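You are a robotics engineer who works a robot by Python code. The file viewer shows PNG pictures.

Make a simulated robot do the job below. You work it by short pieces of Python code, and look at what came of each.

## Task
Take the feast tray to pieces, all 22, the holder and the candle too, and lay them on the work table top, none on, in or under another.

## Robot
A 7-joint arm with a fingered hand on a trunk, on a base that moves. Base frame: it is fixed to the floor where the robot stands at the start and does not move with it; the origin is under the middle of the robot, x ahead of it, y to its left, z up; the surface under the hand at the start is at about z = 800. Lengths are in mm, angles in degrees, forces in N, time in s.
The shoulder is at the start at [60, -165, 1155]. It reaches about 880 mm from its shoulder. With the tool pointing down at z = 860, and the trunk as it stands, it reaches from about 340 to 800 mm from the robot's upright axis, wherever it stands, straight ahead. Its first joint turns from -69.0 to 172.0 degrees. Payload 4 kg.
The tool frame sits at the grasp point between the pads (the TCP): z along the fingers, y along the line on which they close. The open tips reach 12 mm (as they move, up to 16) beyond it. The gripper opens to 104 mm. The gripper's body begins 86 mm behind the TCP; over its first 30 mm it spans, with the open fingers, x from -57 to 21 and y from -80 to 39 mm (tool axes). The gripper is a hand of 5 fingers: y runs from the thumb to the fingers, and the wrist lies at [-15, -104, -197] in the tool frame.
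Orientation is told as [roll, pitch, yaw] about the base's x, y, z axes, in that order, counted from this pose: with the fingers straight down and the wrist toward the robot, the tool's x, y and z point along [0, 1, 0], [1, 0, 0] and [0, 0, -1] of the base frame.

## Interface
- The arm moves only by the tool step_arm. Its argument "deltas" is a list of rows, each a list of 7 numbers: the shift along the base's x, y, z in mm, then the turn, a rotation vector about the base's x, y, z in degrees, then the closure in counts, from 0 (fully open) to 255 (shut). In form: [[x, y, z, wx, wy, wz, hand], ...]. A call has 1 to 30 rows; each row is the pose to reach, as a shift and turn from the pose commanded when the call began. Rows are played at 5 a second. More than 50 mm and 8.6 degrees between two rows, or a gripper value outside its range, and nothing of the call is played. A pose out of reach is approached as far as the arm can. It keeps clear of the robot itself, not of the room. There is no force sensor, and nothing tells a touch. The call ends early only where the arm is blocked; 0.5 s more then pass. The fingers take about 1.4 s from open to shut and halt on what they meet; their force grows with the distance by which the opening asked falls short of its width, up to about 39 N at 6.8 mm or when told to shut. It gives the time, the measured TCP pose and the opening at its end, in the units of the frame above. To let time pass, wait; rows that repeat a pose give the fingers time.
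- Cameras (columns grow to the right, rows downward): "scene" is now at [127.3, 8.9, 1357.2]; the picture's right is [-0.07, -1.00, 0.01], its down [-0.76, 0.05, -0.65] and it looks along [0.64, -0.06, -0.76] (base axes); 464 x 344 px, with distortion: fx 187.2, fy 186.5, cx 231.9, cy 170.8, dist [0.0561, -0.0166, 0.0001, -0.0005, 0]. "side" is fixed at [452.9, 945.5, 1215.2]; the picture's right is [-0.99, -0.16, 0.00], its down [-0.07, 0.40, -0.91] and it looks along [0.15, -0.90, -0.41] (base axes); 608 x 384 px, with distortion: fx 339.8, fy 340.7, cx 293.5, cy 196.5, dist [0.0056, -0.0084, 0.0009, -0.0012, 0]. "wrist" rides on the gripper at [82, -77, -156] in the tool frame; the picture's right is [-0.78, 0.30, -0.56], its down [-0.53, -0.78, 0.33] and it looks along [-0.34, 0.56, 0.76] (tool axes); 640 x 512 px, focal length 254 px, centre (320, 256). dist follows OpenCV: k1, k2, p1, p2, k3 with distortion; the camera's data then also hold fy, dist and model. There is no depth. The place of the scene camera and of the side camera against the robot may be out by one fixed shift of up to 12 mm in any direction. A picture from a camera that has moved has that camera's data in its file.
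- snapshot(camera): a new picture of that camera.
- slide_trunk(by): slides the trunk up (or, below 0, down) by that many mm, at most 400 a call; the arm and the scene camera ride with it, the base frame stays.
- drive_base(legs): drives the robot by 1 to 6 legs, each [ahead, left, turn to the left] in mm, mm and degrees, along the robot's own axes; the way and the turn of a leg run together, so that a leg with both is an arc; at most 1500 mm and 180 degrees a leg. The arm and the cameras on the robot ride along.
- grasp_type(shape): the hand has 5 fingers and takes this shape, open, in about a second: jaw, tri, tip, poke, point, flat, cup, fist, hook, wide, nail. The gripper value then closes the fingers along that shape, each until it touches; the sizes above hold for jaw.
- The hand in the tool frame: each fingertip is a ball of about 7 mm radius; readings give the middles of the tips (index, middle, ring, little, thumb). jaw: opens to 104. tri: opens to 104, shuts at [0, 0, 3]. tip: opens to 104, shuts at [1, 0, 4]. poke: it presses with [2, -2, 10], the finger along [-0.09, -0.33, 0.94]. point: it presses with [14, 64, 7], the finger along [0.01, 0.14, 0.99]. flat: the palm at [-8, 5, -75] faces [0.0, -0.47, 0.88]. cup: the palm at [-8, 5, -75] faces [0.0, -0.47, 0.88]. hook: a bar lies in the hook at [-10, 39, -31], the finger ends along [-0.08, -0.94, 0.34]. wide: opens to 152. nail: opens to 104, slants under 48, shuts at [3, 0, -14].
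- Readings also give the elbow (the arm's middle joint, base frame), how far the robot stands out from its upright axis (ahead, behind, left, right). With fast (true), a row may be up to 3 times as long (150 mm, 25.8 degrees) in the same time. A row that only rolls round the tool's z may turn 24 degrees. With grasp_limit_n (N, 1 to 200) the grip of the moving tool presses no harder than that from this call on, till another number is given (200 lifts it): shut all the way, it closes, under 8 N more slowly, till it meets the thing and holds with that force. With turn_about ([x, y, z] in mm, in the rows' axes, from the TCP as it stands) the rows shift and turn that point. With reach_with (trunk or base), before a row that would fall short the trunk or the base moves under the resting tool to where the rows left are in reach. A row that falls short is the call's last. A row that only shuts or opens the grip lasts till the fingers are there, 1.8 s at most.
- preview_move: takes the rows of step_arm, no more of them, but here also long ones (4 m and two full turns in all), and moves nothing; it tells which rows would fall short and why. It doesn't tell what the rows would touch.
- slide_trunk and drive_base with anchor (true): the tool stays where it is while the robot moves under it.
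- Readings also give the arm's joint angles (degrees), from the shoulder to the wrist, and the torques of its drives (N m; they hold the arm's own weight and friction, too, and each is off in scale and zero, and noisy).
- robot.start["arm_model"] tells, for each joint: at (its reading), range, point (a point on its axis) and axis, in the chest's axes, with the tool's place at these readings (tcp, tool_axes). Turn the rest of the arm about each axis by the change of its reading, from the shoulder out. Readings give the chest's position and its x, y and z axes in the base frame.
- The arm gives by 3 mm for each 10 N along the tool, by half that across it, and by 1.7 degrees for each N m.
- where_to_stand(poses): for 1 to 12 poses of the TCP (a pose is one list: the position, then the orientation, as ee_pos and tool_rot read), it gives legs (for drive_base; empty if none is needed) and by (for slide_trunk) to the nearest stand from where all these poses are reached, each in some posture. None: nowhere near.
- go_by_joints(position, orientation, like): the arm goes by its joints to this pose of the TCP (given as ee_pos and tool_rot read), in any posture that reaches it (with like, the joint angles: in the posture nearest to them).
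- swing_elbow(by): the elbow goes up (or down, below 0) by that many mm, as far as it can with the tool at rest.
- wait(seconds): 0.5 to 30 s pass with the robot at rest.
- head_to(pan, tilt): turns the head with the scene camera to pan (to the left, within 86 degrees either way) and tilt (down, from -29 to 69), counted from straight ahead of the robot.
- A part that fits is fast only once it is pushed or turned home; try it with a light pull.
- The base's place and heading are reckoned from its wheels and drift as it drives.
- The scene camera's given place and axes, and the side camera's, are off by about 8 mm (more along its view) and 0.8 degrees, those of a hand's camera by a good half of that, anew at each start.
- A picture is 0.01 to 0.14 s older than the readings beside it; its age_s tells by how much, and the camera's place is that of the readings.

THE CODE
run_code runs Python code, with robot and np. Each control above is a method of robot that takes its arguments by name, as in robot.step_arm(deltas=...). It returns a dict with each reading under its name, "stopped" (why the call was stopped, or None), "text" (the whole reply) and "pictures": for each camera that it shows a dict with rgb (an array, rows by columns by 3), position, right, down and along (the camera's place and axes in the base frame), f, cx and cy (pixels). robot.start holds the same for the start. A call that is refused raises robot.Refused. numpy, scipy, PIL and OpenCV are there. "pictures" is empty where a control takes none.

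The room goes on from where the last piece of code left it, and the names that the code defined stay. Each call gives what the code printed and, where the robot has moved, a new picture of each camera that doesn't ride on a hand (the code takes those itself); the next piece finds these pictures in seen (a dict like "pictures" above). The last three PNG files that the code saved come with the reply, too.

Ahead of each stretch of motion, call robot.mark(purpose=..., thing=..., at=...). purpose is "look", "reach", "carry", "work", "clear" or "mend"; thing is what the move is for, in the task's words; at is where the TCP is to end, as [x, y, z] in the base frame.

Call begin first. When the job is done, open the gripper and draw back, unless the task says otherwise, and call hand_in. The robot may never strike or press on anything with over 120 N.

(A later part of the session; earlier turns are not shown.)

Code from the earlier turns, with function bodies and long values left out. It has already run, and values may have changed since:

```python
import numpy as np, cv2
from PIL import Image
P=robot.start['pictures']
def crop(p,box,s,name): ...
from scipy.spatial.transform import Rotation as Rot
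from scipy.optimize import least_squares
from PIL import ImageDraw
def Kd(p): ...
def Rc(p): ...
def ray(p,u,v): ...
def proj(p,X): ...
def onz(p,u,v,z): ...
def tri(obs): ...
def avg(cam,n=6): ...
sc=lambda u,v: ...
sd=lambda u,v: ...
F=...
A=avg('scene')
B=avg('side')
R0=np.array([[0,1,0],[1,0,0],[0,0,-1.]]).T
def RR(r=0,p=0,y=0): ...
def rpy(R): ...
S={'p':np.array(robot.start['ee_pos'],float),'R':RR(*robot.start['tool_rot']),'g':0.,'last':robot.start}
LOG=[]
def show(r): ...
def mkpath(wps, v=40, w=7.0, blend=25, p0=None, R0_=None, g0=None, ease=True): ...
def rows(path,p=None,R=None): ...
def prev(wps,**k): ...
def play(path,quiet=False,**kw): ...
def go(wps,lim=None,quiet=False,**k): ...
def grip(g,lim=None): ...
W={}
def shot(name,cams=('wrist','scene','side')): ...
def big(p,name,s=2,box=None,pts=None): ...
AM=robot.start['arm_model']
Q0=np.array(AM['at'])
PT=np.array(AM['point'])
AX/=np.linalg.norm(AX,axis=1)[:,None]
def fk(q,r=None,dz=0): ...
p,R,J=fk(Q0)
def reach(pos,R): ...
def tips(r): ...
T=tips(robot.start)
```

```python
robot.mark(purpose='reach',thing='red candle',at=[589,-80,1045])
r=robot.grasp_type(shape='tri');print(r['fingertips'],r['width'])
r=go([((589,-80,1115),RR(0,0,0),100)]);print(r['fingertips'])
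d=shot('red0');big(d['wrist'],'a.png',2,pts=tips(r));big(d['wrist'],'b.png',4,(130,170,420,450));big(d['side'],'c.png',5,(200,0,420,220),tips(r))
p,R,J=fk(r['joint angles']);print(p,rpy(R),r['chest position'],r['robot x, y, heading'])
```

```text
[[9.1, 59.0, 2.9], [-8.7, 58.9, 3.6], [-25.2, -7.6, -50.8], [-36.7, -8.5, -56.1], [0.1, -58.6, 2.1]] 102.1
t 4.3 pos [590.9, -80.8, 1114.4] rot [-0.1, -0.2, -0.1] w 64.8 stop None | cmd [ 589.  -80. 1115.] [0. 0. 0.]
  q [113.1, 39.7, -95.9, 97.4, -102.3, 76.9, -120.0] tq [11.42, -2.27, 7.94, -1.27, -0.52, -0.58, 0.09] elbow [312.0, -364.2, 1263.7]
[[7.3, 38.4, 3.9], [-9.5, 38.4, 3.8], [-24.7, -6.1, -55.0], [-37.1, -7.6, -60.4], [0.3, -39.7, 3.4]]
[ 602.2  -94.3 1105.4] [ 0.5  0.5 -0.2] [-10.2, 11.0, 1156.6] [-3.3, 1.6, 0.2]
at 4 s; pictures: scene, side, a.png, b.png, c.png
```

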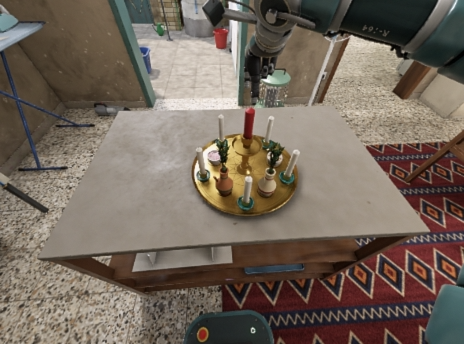

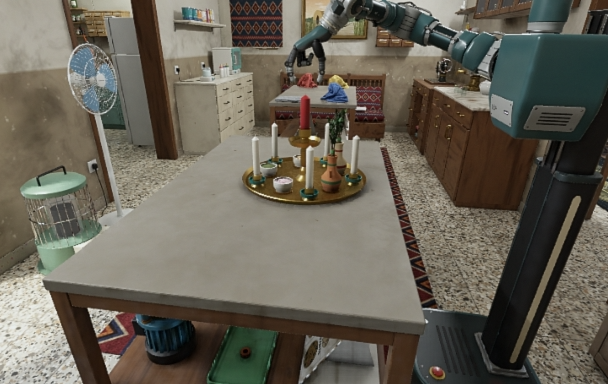

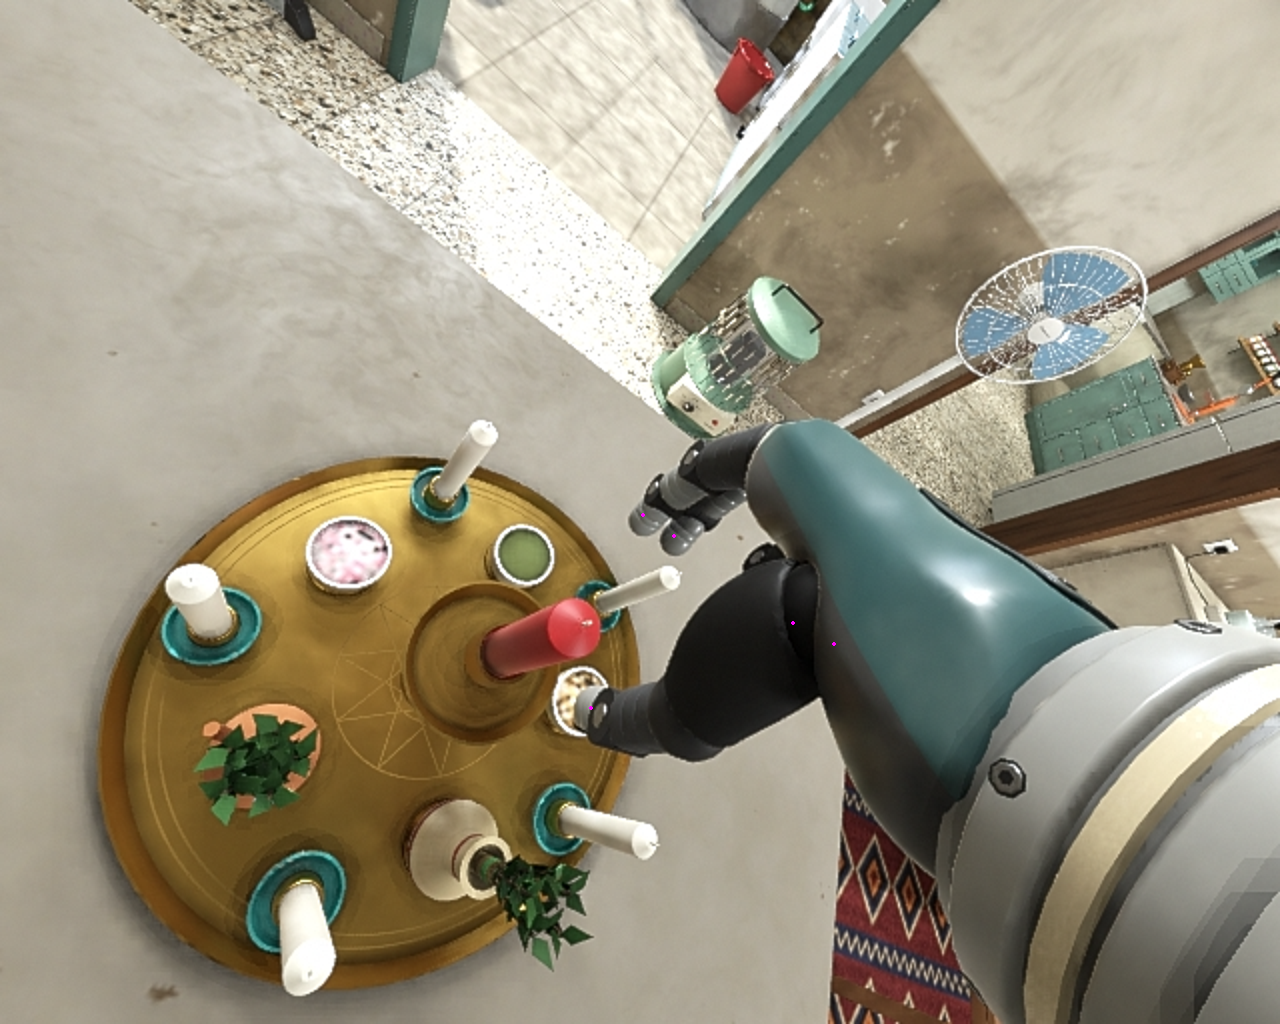

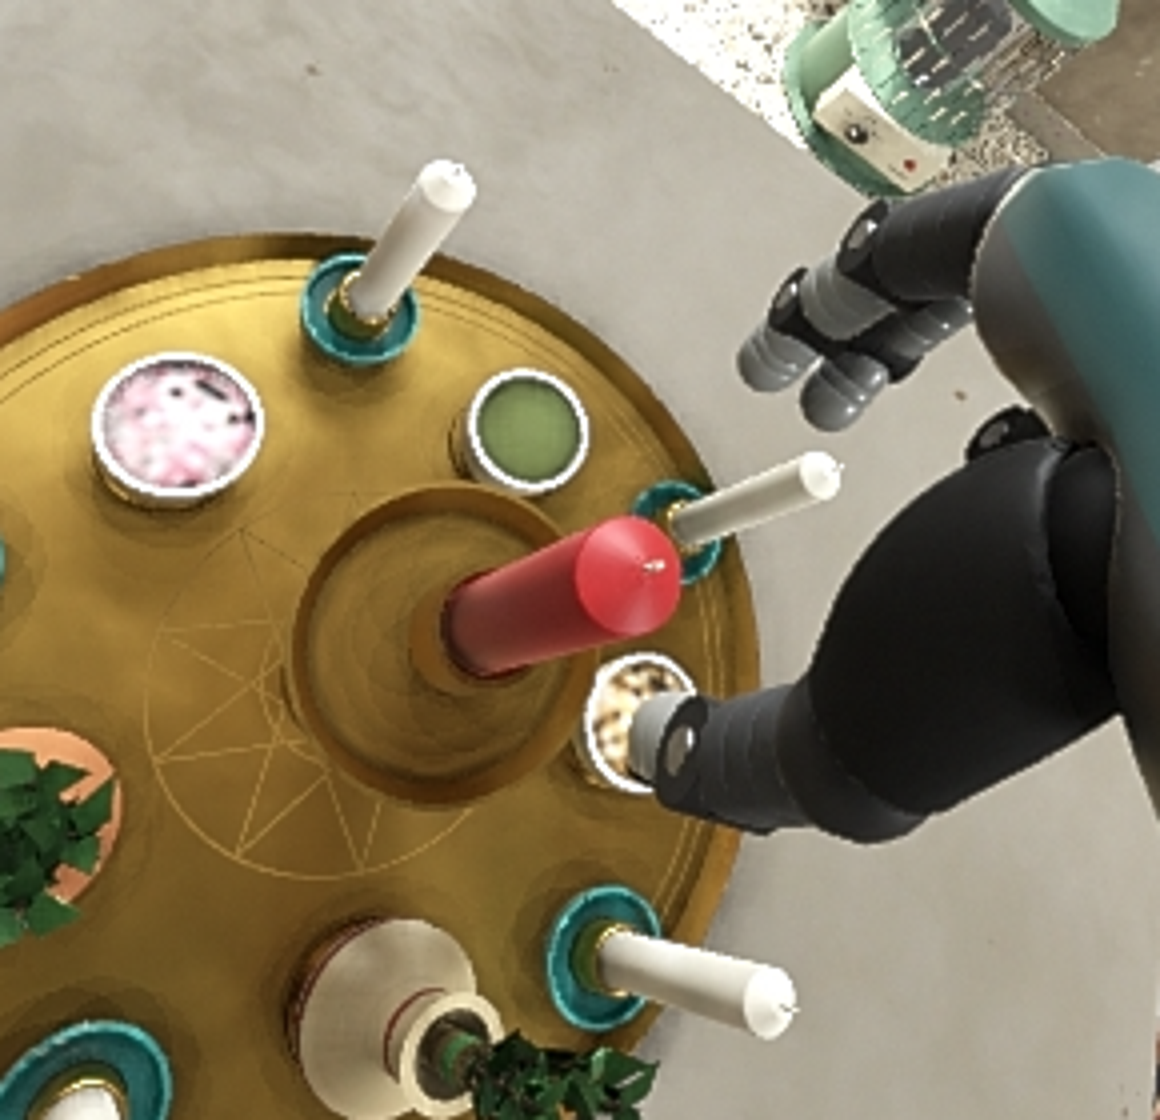

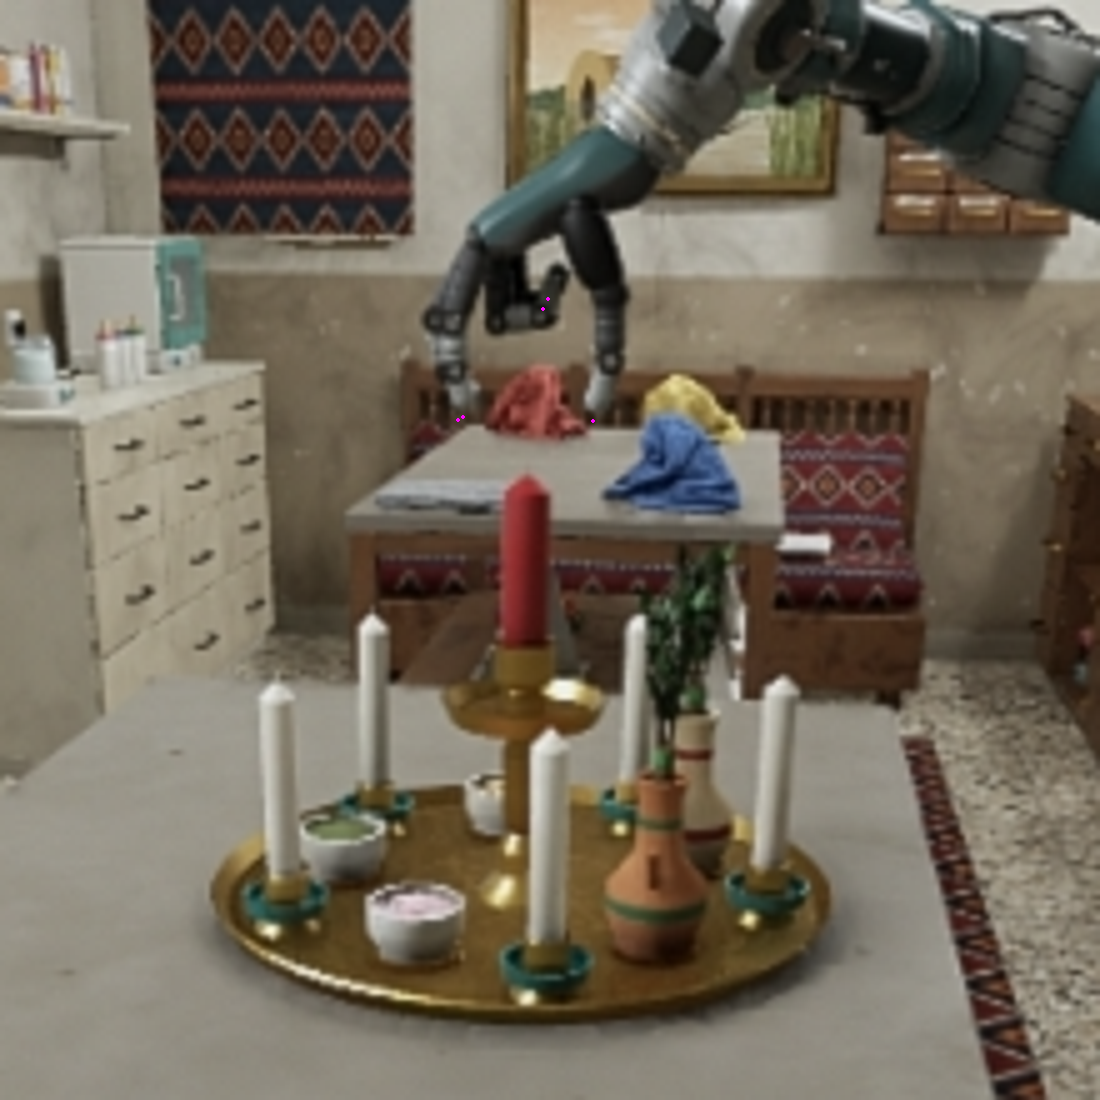

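```python
d=W['red0']
big(d['wrist'],'a.png',5,(40,260,290,500))
big(d['scene'],'b.png',10,(215,50,305,150),tips(d['r']))
big(d['side'],'c.png',12,(270,40,350,120),tips(d['r']))
```

```text
at 4 s; pictures: a.png, b.png, c.png
```

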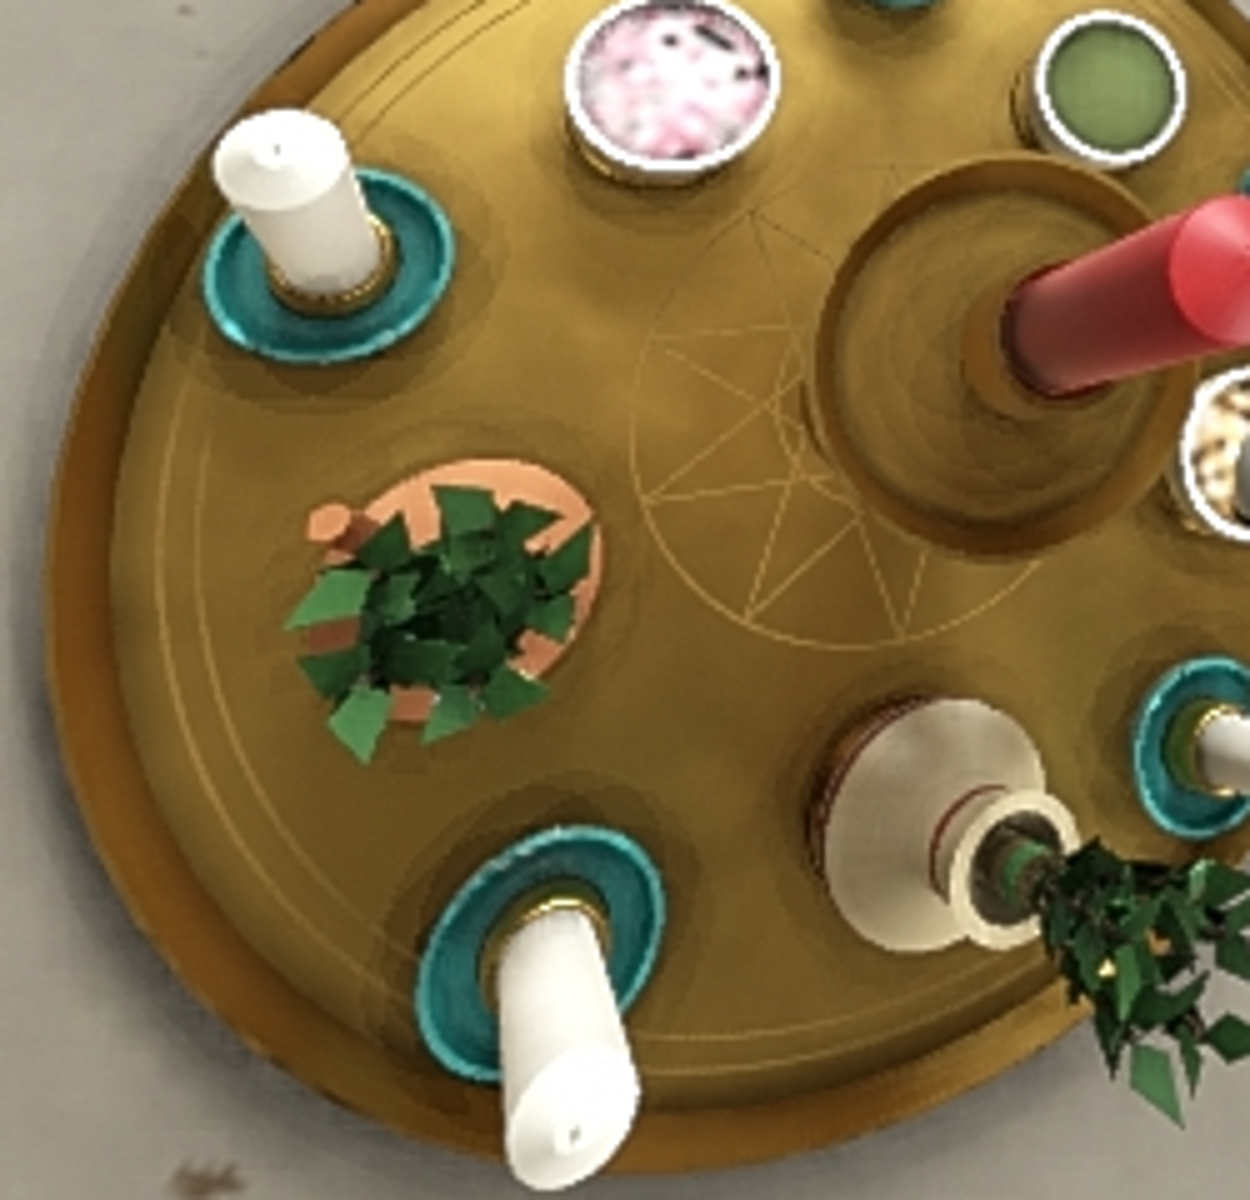

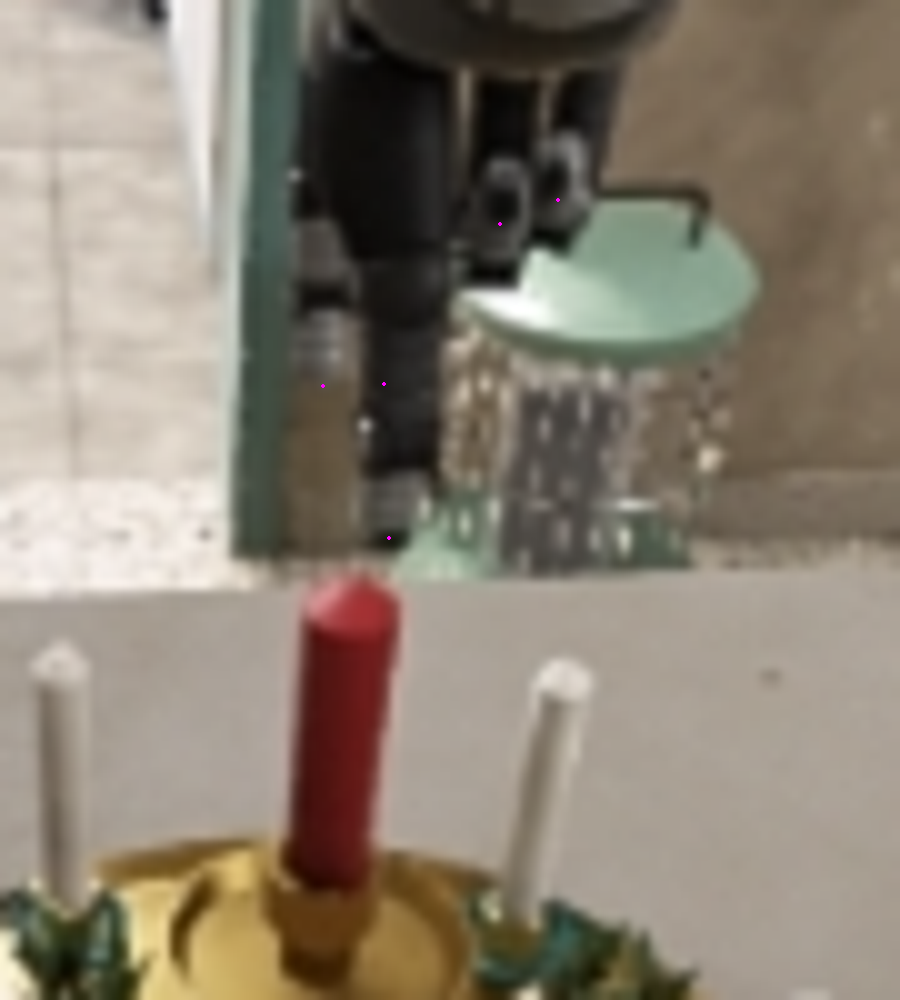

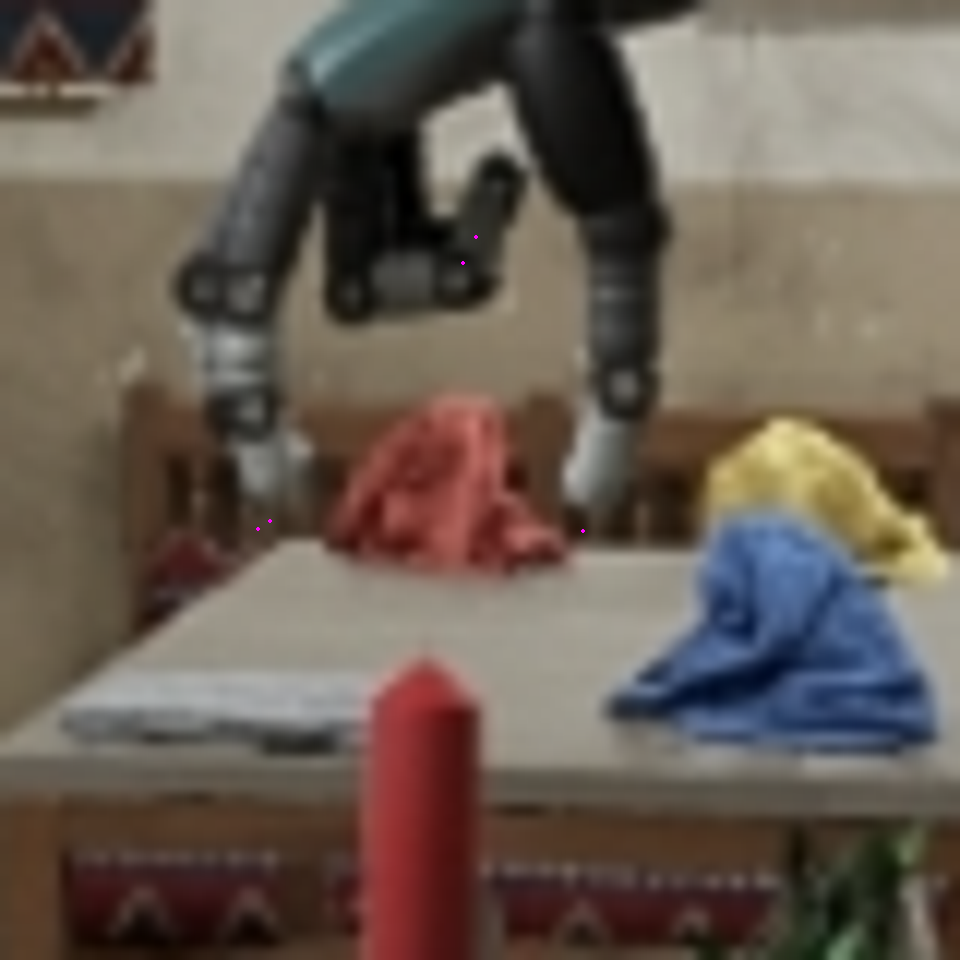

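```python
def z(box,s): return lambda u,v:(box[0]+u/s-.5,box[1]+v/s-.5)
OBS=[] # (shot,cam,name,u,v,sigma)
FIX={}
def add(shot_,cam,f,dd,sig=0.5):
    for k,uv in dd.items(): OBS.append((shot_,cam,k,*f(*uv),sig))
add('start','scene',z((180,95),8),{k:a for k,(a,b) in F.items()})
add('start','side',z((230,85),8),{k:b for k,(a,b) in F.items()})
add('start','side',z((230,85),8),{'bowlG':(308,645),'cupFL':(216,750),'cupFR':(362,600)})
add('start','scene',z((180,95),8),{'bowlN':(762,495),'sp1':(443,1025),'sp2':(897,180)},0.7)
add('start','side',z((230,85),8),{'sp2':(40,523)},0.7)
add('start','wrist',z((270,220),8),{'cL':(478,342),'cupL':(243,457),'bowlP':(443,305),'jugO':(535,665),'sp1':(36,1048)},0.7)
add('start','wrist',z((0,0),2),{'nl':(32,538),'fl':(467,171)},0.7)
add('start','scene',z((0,0),3),{'nl':(116,772),'fl':(357,334),'fr':(1003,319)},0.7)
add('start','side',z((0,0),2),{'nl':(851,647),'fl':(86,559),'fr':(461,272)},0.7)
add('red0','wrist',z((130,170),4),{'red':(645,568),'cFL':(455,175),'cFR':(833,470),'cR':(785,1008),'bowlP':(178,425),'bowlG':(528,430),'bowlN':(641,722),'cupFL':(360,308),'cupR':(603,957),'cupFR':(677,532),'dish':(445,643),'sp2':(960,395)})
add('red0','wrist',z((40,260),5),{'cL':(275,150),'cN':(574,1133),'cupL':(330,264),'cupN':(541,952),'jugW':(1014,868),'sp1':(207,1180)})
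for s in('start','red0'):
    for i,t in enumerate(tips(W[s]['r'])): FIX[f'{s}_{i}']=t
add('start','scene',z((0,40),7),{'start_0':(587,447),'start_1':(682,452),'start_2':(759,430),'start_3':(788,345),'start_4':(288,880)},1.5)
add('start','side',z((370,0),9),{'start_0':(175,425),'start_4':(730,415)},0.8)
add('red0','side',z((270,40),12),{'red0_0':(268,482),'red0_4':(594,482)},0.7)
add('red0','scene',z((215,50),10),{'red0_0':(326,352),'red0_4':(396,508)},0.7)
add('red0','wrist',z((130,170),4),{'red0_0':(768,360),'red0_1':(831,399),'red0_4':(668,735)},1.5)
add('start','wrist',z((250,190),4),{'start_0':(327,215),'start_1':(385,255),'start_4':(140,795)},2)
CAL={'scene':np.zeros(6),'side':np.zeros(6),'wrist':np.zeros(6)}
def cor(p,cam,cal=None,ex=None):
    c=(cal or CAL)[cam].copy()
    if ex is not None:c=c+ex
    R=Rc(p);q=dict(p)
    q['position']=p['position']+R.T@c[:3]
    R2=Rot.from_rotvec(np.radians(c[3:])).as_matrix()@R
    q['right'],q['down'],q['along']=R2
    return q
def BA(extra=None):
    names=sorted({o[2] for o in OBS if o[2] not in FIX})
    X0=[tri([(cor(W[o[0]][o[1]],o[1]),o[3],o[4]) for o in OBS if o[2]==n])[0] for n in names]
    keys=sorted({(o[0],o[1]) for o in OBS});ks=[k for k in keys if k[1]!='side']
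    def unp(x):
        cal={'scene':x[:6],'side':x[6:12],'wrist':x[12:18]}
        ex={k:x[18+6*i:24+6*i] for i,k in enumerate(ks)}
        pts=dict(zip(names,x[18+6*len(ks):].reshape(-1,3)));pts.update(FIX);return cal,ex,pts
    def res(x):
        cal,ex,pts=unp(x);out=[]
        for k in keys:
            oo=[o for o in OBS if (o[0],o[1])==k]
            uv=proj(cor(W[k[0]][k[1]],k[1],cal,ex.get(k)),[pts[o[2]] for o in oo])
            out+=list(((uv-[o[3:5] for o in oo])/np.array([o[5] for o in oo])[:,None]).ravel())
        for c,s in(('scene',(8,.6)),('side',(8,.6)),('wrist',(3,.35))): out+=list(cal[c][:3]/s[0])+list(cal[c][3:]/s[1])
        for k in ks: out+=list(ex[k][:3]/.7)+list(ex[k][3:]/.12)
        for grp in (['cN','cL','cR','cFL','cFR'],['cupN','cupL','cupR','cupFL','cupFR'],['bowlP','bowlG','bowlN'],['nl','fl','fr','sp1','sp2']):
            zz=np.array([pts[g][2] for g in grp]);out+=list((zz-zz.mean())/.7)
        return np.array(out)
    x=np.r_[CAL['scene'],CAL['side'],CAL['wrist'],np.zeros(6*len(ks)),np.ravel(X0)]
    s=least_squares(res,x,loss='soft_l1',f_scale=2)
    cal,ex,pts=unp(s.x);CAL.update({k:v.copy() for k,v in cal.items()})
    print('rms',np.sqrt(np.mean(s.fun**2)));print({k:v.round(2).tolist() for k,v in CAL.items()})
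    sd_=np.sqrt(np.diag(np.linalg.inv(s.jac.T@s.jac)))[18+6*len(ks):].reshape(-1,3)
    for n,e in zip(names,sd_):print(n,pts[n],e)
    return pts,ex
PTS,EX=BA()
for s in W: print(RR(*W[s]['r']['tool_rot']).T@(W[s]['wrist']['position']-W[s]['r']['ee_pos']), (Rc(W[s]['wrist'])@RR(*W[s]['r']['tool_rot'])).round(4).tolist())
```

```text
rms 3.0207503034711536
{'scene': [2.11, 2.02, 1.54, 0.54, -0.08, 0.74], 'side': [-0.86, 6.71, 2.79, 0.25, -0.0, 0.15], 'wrist': [0.53, -1.63, -5.72, -0.07, 0.39, 0.25]}
bowlG [712.  -92.7 838.4] [1.7 1.8 2. ]
bowlN [ 618.1 -200.1  838.5] [1.5 2.  2.1]
bowlP [638.2  29.5 838.5] [1.4 1.5 2. ]
cFL [726.1  -1.1 958.7] [1.5 1.2 1.4]
cFR [ 710.2 -185.5  959. ] [1.6 1.7 1.5]
cL [555.8  70.7 958.5] [1.  1.1 1.4]
cN [434.6 -68.4 958.7] [0.9 1.1 1.4]
cR [ 529.9 -227.6  958.8] [1.1 1.7 1.5]
cupFL [727.1  -1.  825.2] [1.7 1.7 1.9]
cupFR [ 711.8 -187.9  825.3] [1.8 2.2 1.9]
cupL [555.4  71.2 825.1] [1.2 1.5 1.8]
cupN [433.2 -68.9 824.8] [1.2 1.5 1.8]
cupR [ 529.7 -228.2  824.9] [1.3 2.1 1.9]
dish [588.7 -80.7 933.9] [1.1 1.3 2.1]
fl [1010.2  505.5  796.5] [4.1 2.7 2.3]
fr [1026.7 -618.1  796.2] [5.3 6.8 2.3]
jugO [499.7  -2.3 912.1] [1.4 1.7 2. ]
jugW [ 486.9 -145.5  911.7] [1.  1.5 2. ]
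nl [312.5 498.4 796.1] [1.8 2.4 2.2]
red [ 591.5  -81.8 1068.4] [1.  1.  1.5]
sp1 [374.1 -31.  796.4] [1.5 1.6 2.3]
sp2 [ 923.3 -362.   796.6] [3.4 3.8 2.3]
[  79.5  -76.2 -156. ] [[-0.7755, 0.2952, -0.5581], [-0.5348, -0.777, 0.3322], [-0.3356, 0.5561, 0.7604]]
[  79.1  -78.7 -156.5] [[-0.7753, 0.2966, -0.5577], [-0.5357, -0.7765, 0.3317], [-0.3347, 0.5559, 0.7609]]
at 4 s; pictures: none, as the robot has not moved
```

```python
def resid(th=1.0):
    for o in OBS:
        e=proj(cor(W[o[0]][o[1]],o[1],None,EX.get((o[0],o[1]))),PTS[o[2]])[0]-o[3:5]
        if np.linalg.norm(e)>th: print(o[:3],e)
resid()
for k in EX: print(k,EX[k].round(2).tolist())
```

```text
('start', 'side', 'cupR') [ 1.  -0.2]
('start', 'scene', 'sp2') [0.3 1. ]
('start', 'side', 'sp2') [-0.7  0.9]
('start', 'wrist', 'cL') [ 1.2 -2.7]
('start', 'wrist', 'sp1') [27.5 13.9]
('start', 'scene', 'nl') [0.2 1. ]
('start', 'scene', 'start_2') [0.9 0.4]
('start', 'scene', 'start_4') [-0.9 -0.5]
('start', 'side', 'start_0') [ 0.9 -0.6]
('start', 'side', 'start_4') [1.1 0.6]
('red0', 'wrist', 'red0_0') [ 0.9 -0.5]
('start', 'wrist', 'start_0') [-1.4  1. ]
('start', 'wrist', 'start_1') [-2.6  1.5]
('start', 'wrist', 'start_4') [ 2.  -2.4]
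('red0', 'scene') [-0.17, 0.1, 0.06, 0.03, 0.04, 0.01]
('red0', 'wrist') [-0.13, 0.07, 0.11, -0.01, 0.02, -0.03]
('start', 'scene') [0.19, -0.08, -0.05, -0.01, -0.05, 0.01]
('start', 'wrist') [0.16, -0.16, -0.34, 0.01, 0.02, 0.06]
at 4 s; pictures: none, as the robot has not moved
```

```python
OBS[:]=[o for o in OBS if o[:3] not in[('start','wrist','sp1'),('start','wrist','cL')]]
PTS,EX=BA();resid()
def vz(p,u,v,xy):
    # point on pixel ray nearest the vertical axis xy: returns z, lateral offset
    o,r=ray(p,u,v);t=((np.array(xy[:2])-o[:2])@r[:2])/(r[:2]@r[:2]);X=o+t*r
    n=np.array([-r[1],r[0]]);n/=np.linalg.norm(n)
    return np.array([X[2],(X[:2]-xy[:2])@n])
Bc=cor(B,'side');f=z((230,85),8)
for n,c,L in [('red',PTS['red'],[(563,112),(641,112),(559,345),(639,345),(552,352),(648,352),(552,408),(648,408),(466,437),(730,437),(498,480),(697,480),(568,520),(568,650),(522,760)]),
 ('cL',PTS['cL'],[(608,515),(673,515),(606,820),(668,820),(600,828),(672,828),(562,856),(711,856),(572,885),(575,915)]),
 ('jugO',PTS['jugO'],[(779,566),(861,566),(782,600),(851,600),(778,665),(850,665),(727,755),(892,755),(752,835),(868,835),(803,515),(838,515),(790,270),(870,250),(795,400),(855,400)]),
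 ('jugW',PTS['jugW'],[(850,430),(888,430),(870,415),(850,195),(935,195),(925,300),(900,390)]),
 ('bowlP',PTS['bowlP'],[(344,762),(506,762),(348,800),(500,800),(370,842),(480,842)])]:
    print(n,[vz(Bc,*f(*a),c).round(1).tolist() for a in L])
```

```text
rms 0.5299020312513185
{'scene': [3.48, 1.98, 1.3, 0.56, 0.09, 0.73], 'side': [-1.21, 6.87, 1.89, 0.27, -0.03, 0.17], 'wrist': [1.32, -1.36, -4.94, -0.1, 0.64, 0.17]}
bowlG [711.7 -91.9 838. ] [1.7 1.8 2. ]
bowlN [ 617.9 -199.3  838. ] [1.5 2.  2.1]
bowlP [637.9  30.4 838. ] [1.4 1.5 2. ]
cFL [725.8  -0.6 958.6] [1.5 1.3 1.5]
cFR [ 709.8 -184.5  959. ] [1.6 1.7 1.5]
cL [555.8  71.  958.7] [1.  1.1 1.4]
cN [434.5 -68.4 958.6] [0.9 1.1 1.4]
cR [ 529.9 -226.9  958.7] [1.1 1.7 1.5]
cupFL [726.7  -0.1 824.9] [1.7 1.7 1.8]
cupFR [ 711.3 -186.7  825. ] [1.8 2.2 1.9]
cupL [555.1  72.1 824.7] [1.2 1.5 1.8]
cupN [432.9 -68.4 824.5] [1.2 1.5 1.8]
cupR [ 529.6 -227.4  824.6] [1.3 2.1 1.9]
dish [588.6 -80.3 933.6] [1.1 1.3 2.1]
fl [1008.7  507.4  797.3] [4.1 2.7 2.3]
fr [1024.5 -613.8  797. ] [5.3 6.8 2.3]
jugO [499.4  -1.  911.6] [1.4 1.7 1.9]
jugW [ 486.9 -145.2  911.4] [1.  1.5 2. ]
nl [312.3 500.3 797. ] [1.8 2.4 2.2]
red [ 591.6  -81.8 1068.2] [1.  1.  1.5]
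sp1 [373.6 -30.9 797.4] [1.4 1.6 2.3]
sp2 [ 921.1 -358.7  797.5] [3.3 3.8 2.3]
('start', 'scene', 'start_2') [0.9 0.5]
('start', 'side', 'start_0') [ 0.9 -0.6]
('start', 'side', 'start_4') [1.  0.7]
('red0', 'wrist', 'red0_0') [ 0.9 -0.6]
('start', 'wrist', 'start_0') [-0.9  0.7]
('start', 'wrist', 'start_1') [-2.   1.3]
('start', 'wrist', 'start_4') [ 2.3 -1.8]
red [[1056.3, 14.1], [1056.5, -14.8], [969.6, 14.8], [970.0, -15.9], [966.9, 17.5], [967.3, -19.4], [945.1, 17.3], [945.6, -19.9], [933.8, 50.7], [935.1, -52.0], [916.6, 38.2], [917.6, -39.7], [900.4, 10.6], [846.4, 10.0], [799.0, 28.3]]
cL [[948.6, 10.8], [948.9, -10.9], [838.2, 9.6], [838.7, -12.1], [835.1, 11.7], [835.7, -13.6], [824.3, 24.9], [825.7, -27.6], [813.1, 21.3], [801.4, 20.0]]
jugO [[911.3, 13.8], [912.5, -15.6], [898.5, 12.2], [899.5, -12.7], [873.6, 12.6], [874.8, -13.6], [837.7, 30.0], [840.7, -31.0], [805.6, 19.4], [808.0, -24.0], [930.5, 6.1], [931.0, -6.4], [1017.4, 14.6], [1024.9, -12.4], [972.1, 10.8], [972.8, -10.1]]
jugW [[924.8, 9.2], [925.3, -6.1], [931.2, 1.4], [1018.3, 14.2], [1019.2, -18.8], [978.3, -17.6], [941.9, -10.0]]
bowlP [[839.5, 30.2], [838.9, -29.5], [824.4, 29.1], [823.7, -27.3], [807.2, 21.2], [806.7, -19.8]]
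at 4 s; pictures: none, as the robot has not moved
```

```python
ys=list(range(450,-601,-75))
print('     ',*['%5d'%y for y in ys])
for x in (800,750,700,650,600,550,450,360):
    row=[]
    for y in ys:
        yaw=np.degrees(np.arctan2(y+165,x-60))
        ok=''
        for dy in (0,20):
            t=reach((x,y,815),RR(0,0,yaw+dy))['text']
            ok+='o' if t.startswith('every') else ('t' if 'trunk moved' in t else '-')
        row.append('%5s'%ok)
    print('%5d'%x,*row)
```

```text
450   375   300   225   150    75     0   -75  -150  -225  -300  -375  -450  -525  -600
  800    --    --    --    --    t-    --    t-    ot    ot    ot    t-    --    tt    --    --
  750    --    --    --    -t    t-    o-    o-    o-    o-    o-    o-    o-    ot    --    --
  700    -t    --    -t    ot    o-    o-    oo    oo    oo    oo    oo    oo    o-    ot    --
  650    --    -t    t-    o-    oo    oo    oo    oo    oo    oo    oo    oo    oo    o-    ot
  600    t-    --    o-    oo    oo    oo    oo    oo    oo    oo    oo    oo    oo    oo    o-
  550    --    --    oo    oo    oo    oo    oo    oo    oo    oo    oo    oo    oo    oo    oo
  450    --    oo    oo    oo    oo    oo    oo    oo    oo    oo    oo    oo    oo    oo    oo
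  360    --    oo    oo    oo    oo    oo    oo    oo    oo    oo    oo    oo    oo    oo    oo
at 4 s; pictures: scene, side
```

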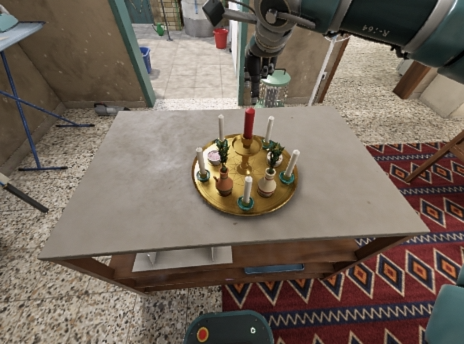

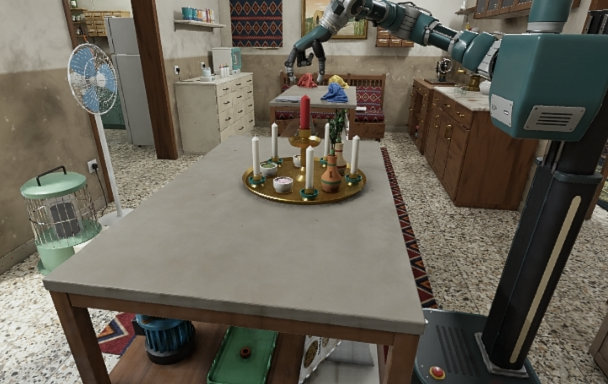

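```python
r=go([((590.5,-81,1036),RR(0,0,0),120)],v=30)
r=grip(255,lim=12)
d=shot('red1');big(d['wrist'],'a.png',4,(170,190,420,440));big(d['side'],'b.png',8,(250,50,370,190))
```

```text
t 5.4 pos [591.9, -82.3, 1034.6] rot [-0.1, -0.2, 0.0] w 53.5 stop None | cmd [ 590.5  -81.  1036. ] [0. 0. 0.]
  q [107.2, 41.2, -100.7, 101.9, -110.1, 70.4, -114.1] tq [11.73, -0.82, 8.22, -1.53, -0.5, -0.53, 0.03] elbow [316.9, -372.4, 1231.0]
t 7.6 pos [592.3, -82.2, 1034.6] rot [-0.1, -0.2, 0.0] w 21.3 stop None | cmd [ 590.5  -81.  1036. ] [0. 0. 0.]
  q [107.2, 41.2, -100.7, 101.9, -110.1, 70.4, -114.1] tq [11.6, -1.2, 8.52, -0.94, -0.46, -0.41, 0.04] elbow [316.9, -372.4, 1231.0]
  tips [[8.9, 15.4, 3.9], [-8.9, 16.4, 4.2], [-24.4, -7.1, -60.0], [-35.5, -8.1, -66.0], [-0.2, -19.6, 2.7]]
at 8 s; pictures: scene, side, a.png, b.png
```

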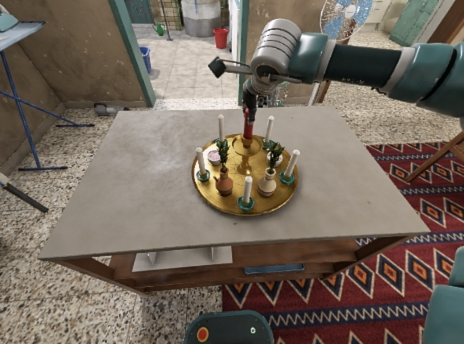

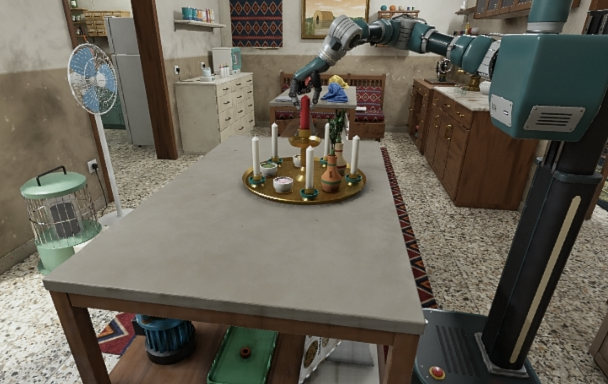

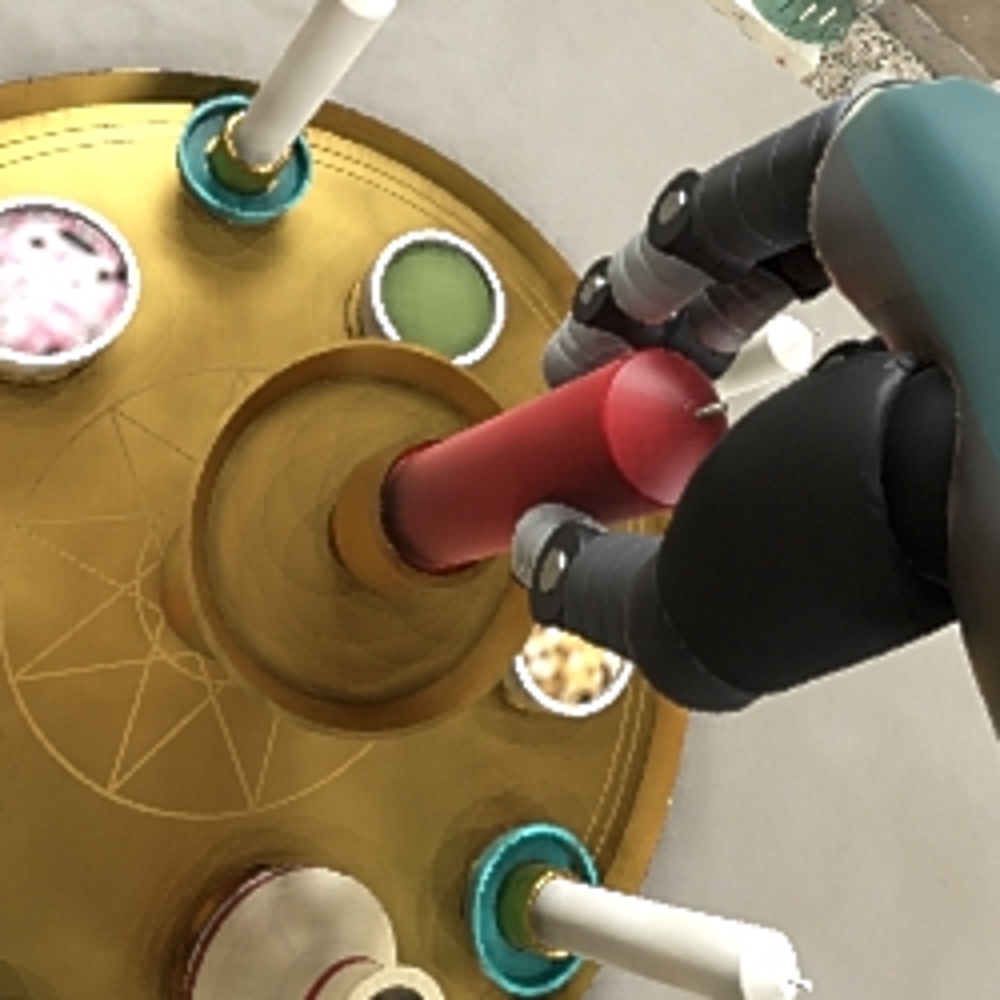

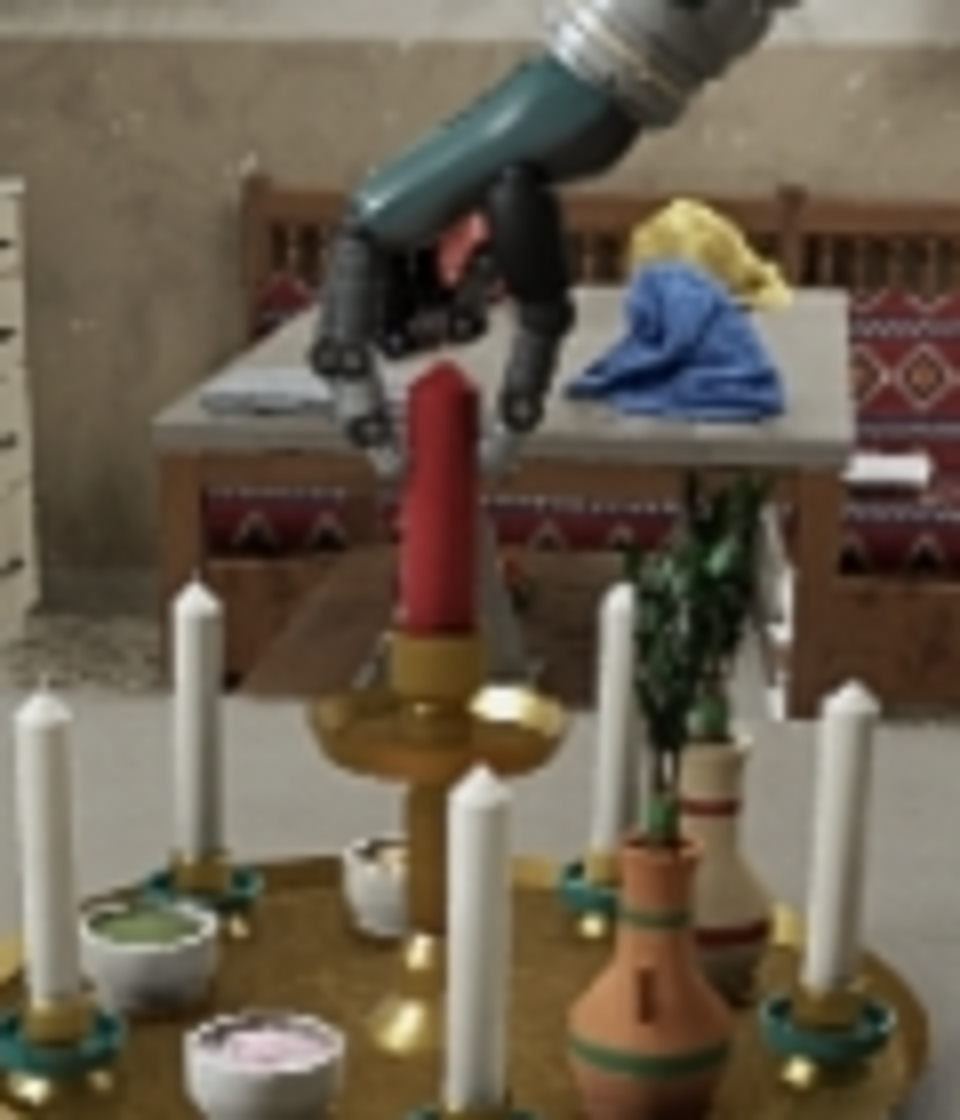

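```python
S['p']=S['p']+[1.6,-1.1,-1.1]
robot.mark(purpose='carry',thing='red candle',at=[745,-350,888])
r=go([(S['p']+[0,0,50],None,None)],v=14);print(r['fingertips'])
d=shot('red2');big(d['wrist'],'a.png',4,(130,190,380,440));big(d['side'],'b.png',8,(250,50,370,190))
```

```text
t 9.0 pos [591.9, -82.2, 1085.5] rot [-0.1, -0.2, -0.1] w 19.7 stop None | cmd [ 592.1  -82.1 1084.9] [0. 0. 0.]
  q [111.0, 40.5, -97.7, 99.2, -104.9, 74.4, -118.2] tq [11.83, -2.1, 8.72, -1.57, -0.49, -0.51, -0.01] elbow [314.8, -372.6, 1249.8]
[[8.9, 15.4, 3.9], [-10.6, 17.2, 3.8], [-24.6, -3.4, -66.3], [-36.7, -6.1, -70.4], [0.2, -18.4, 2.3]]
at 9 s; pictures: scene, side, a.png, b.png
```

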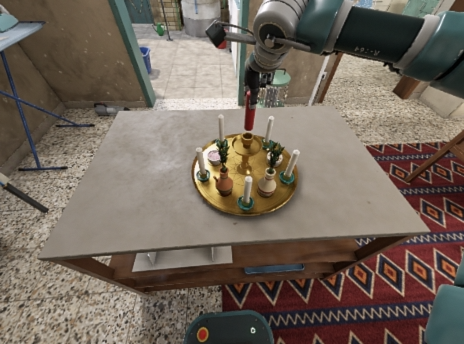

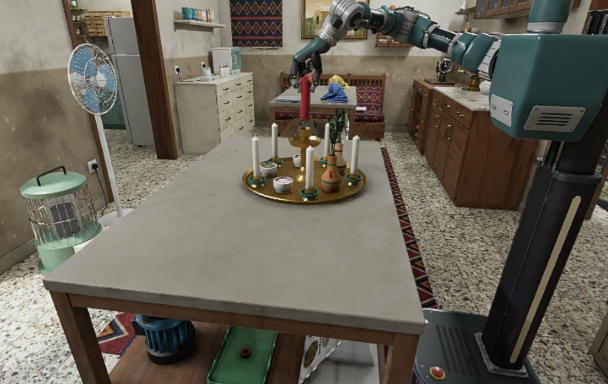

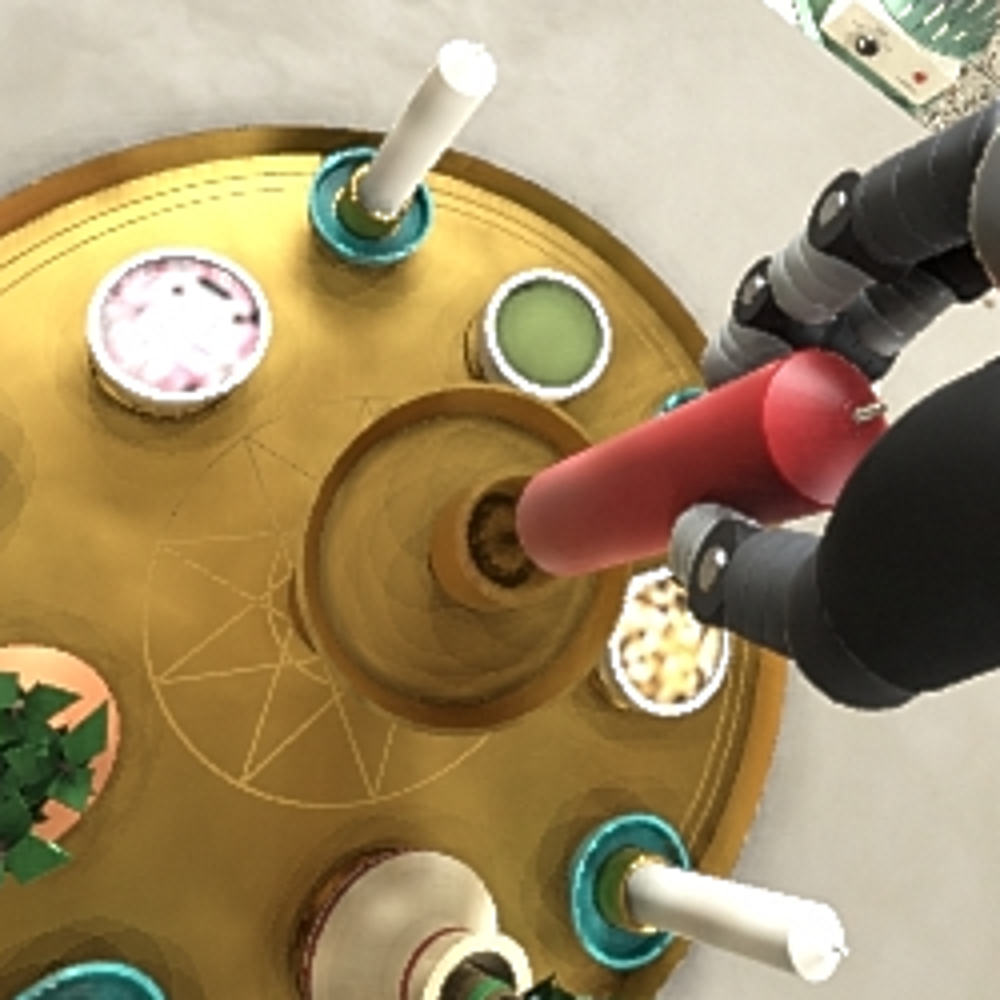

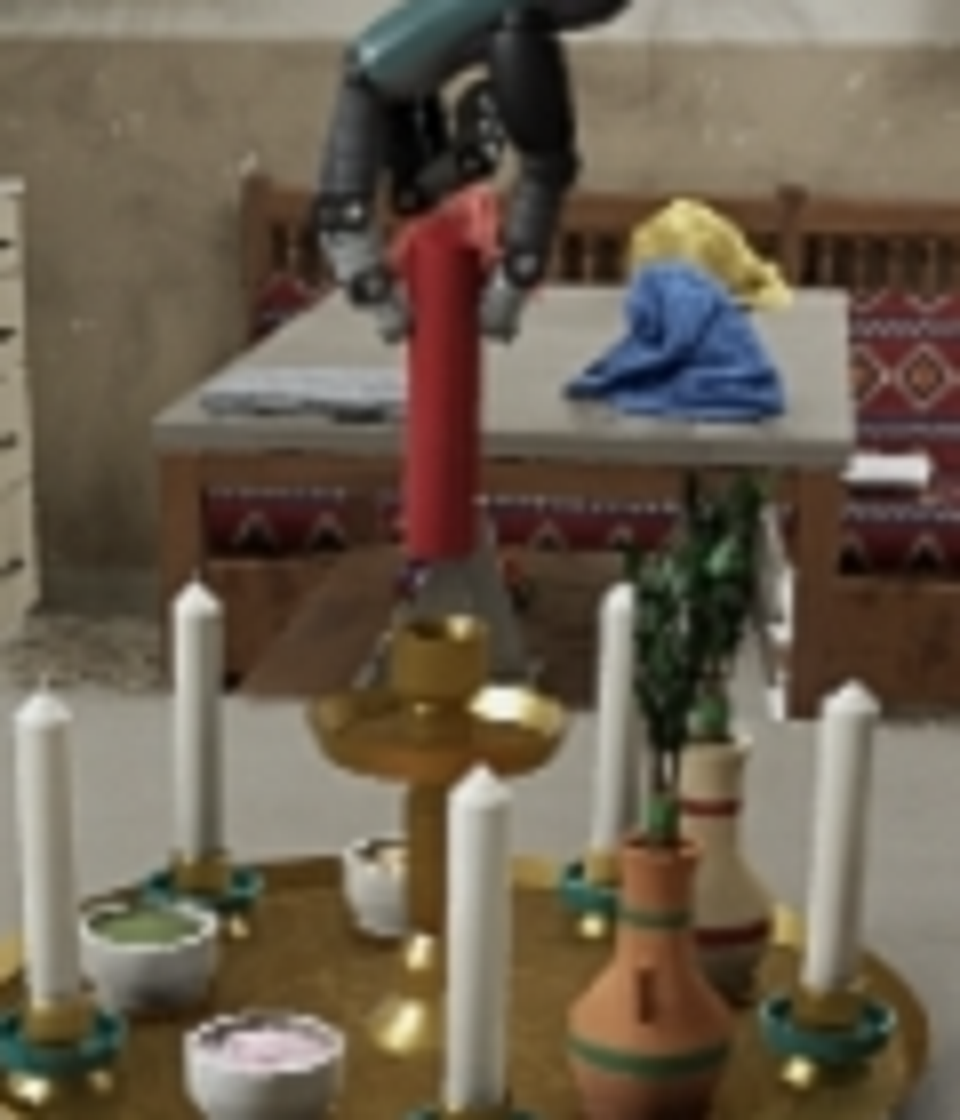

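```python
add('red1','wrist',z((170,190),4),{'bowlG':(438,297),'cupFL':(246,159),'cupR':(535,910),'dish':(365,538),'cR':(795,985)})
add('red2','wrist',z((130,190),4),{'bowlP':(179,325),'bowlG':(547,335),'bowlN':(670,640),'cupFL':(372,206),'cupR':(630,891),'dish':(464,559),'cFL':(473,52),'cR':(835,950)})
PTS,EX=BA();resid()
Bc=cor(W['red2']['side'],'side');f=z((250,50),8)
for a in [(407,552),(474,552),(409,260),(482,260),(392,628),(487,628),(392,688),(487,688),(412,712),(458,712)]: print(vz(Bc,*f(*a),PTS['red']))
def circ(c,r,n=48): 
    t=np.linspace(0,2*np.pi,n,endpoint=False);return np.c_[c[0]+r*np.cos(t),c[1]+r*np.sin(t),np.full(n,c[2])]
def cw(name): return cor(W[name]['wrist'],'wrist')
big(cw('red2'),'a.png',8,(220,260,370,370),np.r_[circ((591.5,-82,997),14.5),circ((591.5,-82,1106),14.5)])
big(cw('red2'),'b.png',2,None,circ((590,-81,815),200,100))
```

```text
rms 0.5621272164655748
{'scene': [3.92, 1.97, 1.66, 0.56, 0.18, 0.72], 'side': [-1.24, 6.77, 1.54, 0.28, -0.04, 0.18], 'wrist': [2.32, -1.04, -4.46, -0.12, 0.76, 0.14]}
bowlG [711.5 -90.7 838.3] [1.5 1.5 2. ]
bowlN [ 618.2 -198.2  838.3] [1.3 1.8 2.1]
bowlP [637.7  31.4 838.2] [1.3 1.4 1.9]
cFL [725.9   0.6 958.8] [1.4 1.1 1.4]
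cFR [ 709.4 -183.5  959.1] [1.5 1.7 1.5]
cL [555.6  71.6 958.8] [1.  1.1 1.4]
cN [434.4 -67.9 958.7] [0.9 1.1 1.4]
cR [ 530.  -226.2  958.8] [0.9 1.6 1.4]
cupFL [726.3   0.4 825. ] [1.6 1.5 1.8]
cupFR [ 710.9 -185.3  825.2] [1.7 2.1 1.8]
cupL [554.8  73.1 824.9] [1.2 1.5 1.8]
cupN [432.8 -67.6 824.7] [1.1 1.5 1.8]
cupR [ 529.4 -226.   824.8] [1.2 1.9 1.8]
dish [587.6 -78.9 933.3] [1.  1.1 2.2]
fl [1008.   508.2  797.7] [4.  2.7 2.3]
fr [1023.3 -610.8  797.4] [5.2 6.7 2.3]
jugO [499.3  -0.3 911.6] [1.4 1.7 1.9]
jugW [ 486.8 -144.4  911.4] [1.  1.4 2. ]
nl [312.2 500.9 797.4] [1.8 2.4 2.2]
red [ 591.5  -81.5 1068.1] [0.9 1.  1.5]
sp1 [373.4 -30.1 797.8] [1.4 1.6 2.3]
sp2 [ 919.8 -356.2  797.9] [3.2 3.6 2.3]
('start', 'side', 'dish') [0.9 0.7]
('start', 'scene', 'start_2') [0.9 0.5]
('start', 'scene', 'start_4') [-0.8 -0.6]
('start', 'side', 'start_0') [ 0.8 -0.6]
('start', 'side', 'start_4') [0.9 0.8]
('red0', 'wrist', 'red0_0') [ 1.1 -0.5]
('start', 'wrist', 'start_0') [-1.2  0.6]
('start', 'wrist', 'start_1') [-2.2  1.2]
('start', 'wrist', 'start_4') [ 1.6 -1.7]
('red1', 'wrist', 'dish') [ 1.1 -0.2]
[997.4  12. ]
[997.6 -13.4]
[1102.8   12.4]
[1103.   -14.1]
[968.4  17.4]
[968.8 -19. ]
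[945.   17.2]
[945.5 -19.6]
[935.6   9.4]
[935.8  -8.5]
at 9 s; pictures: a.png, b.png
```

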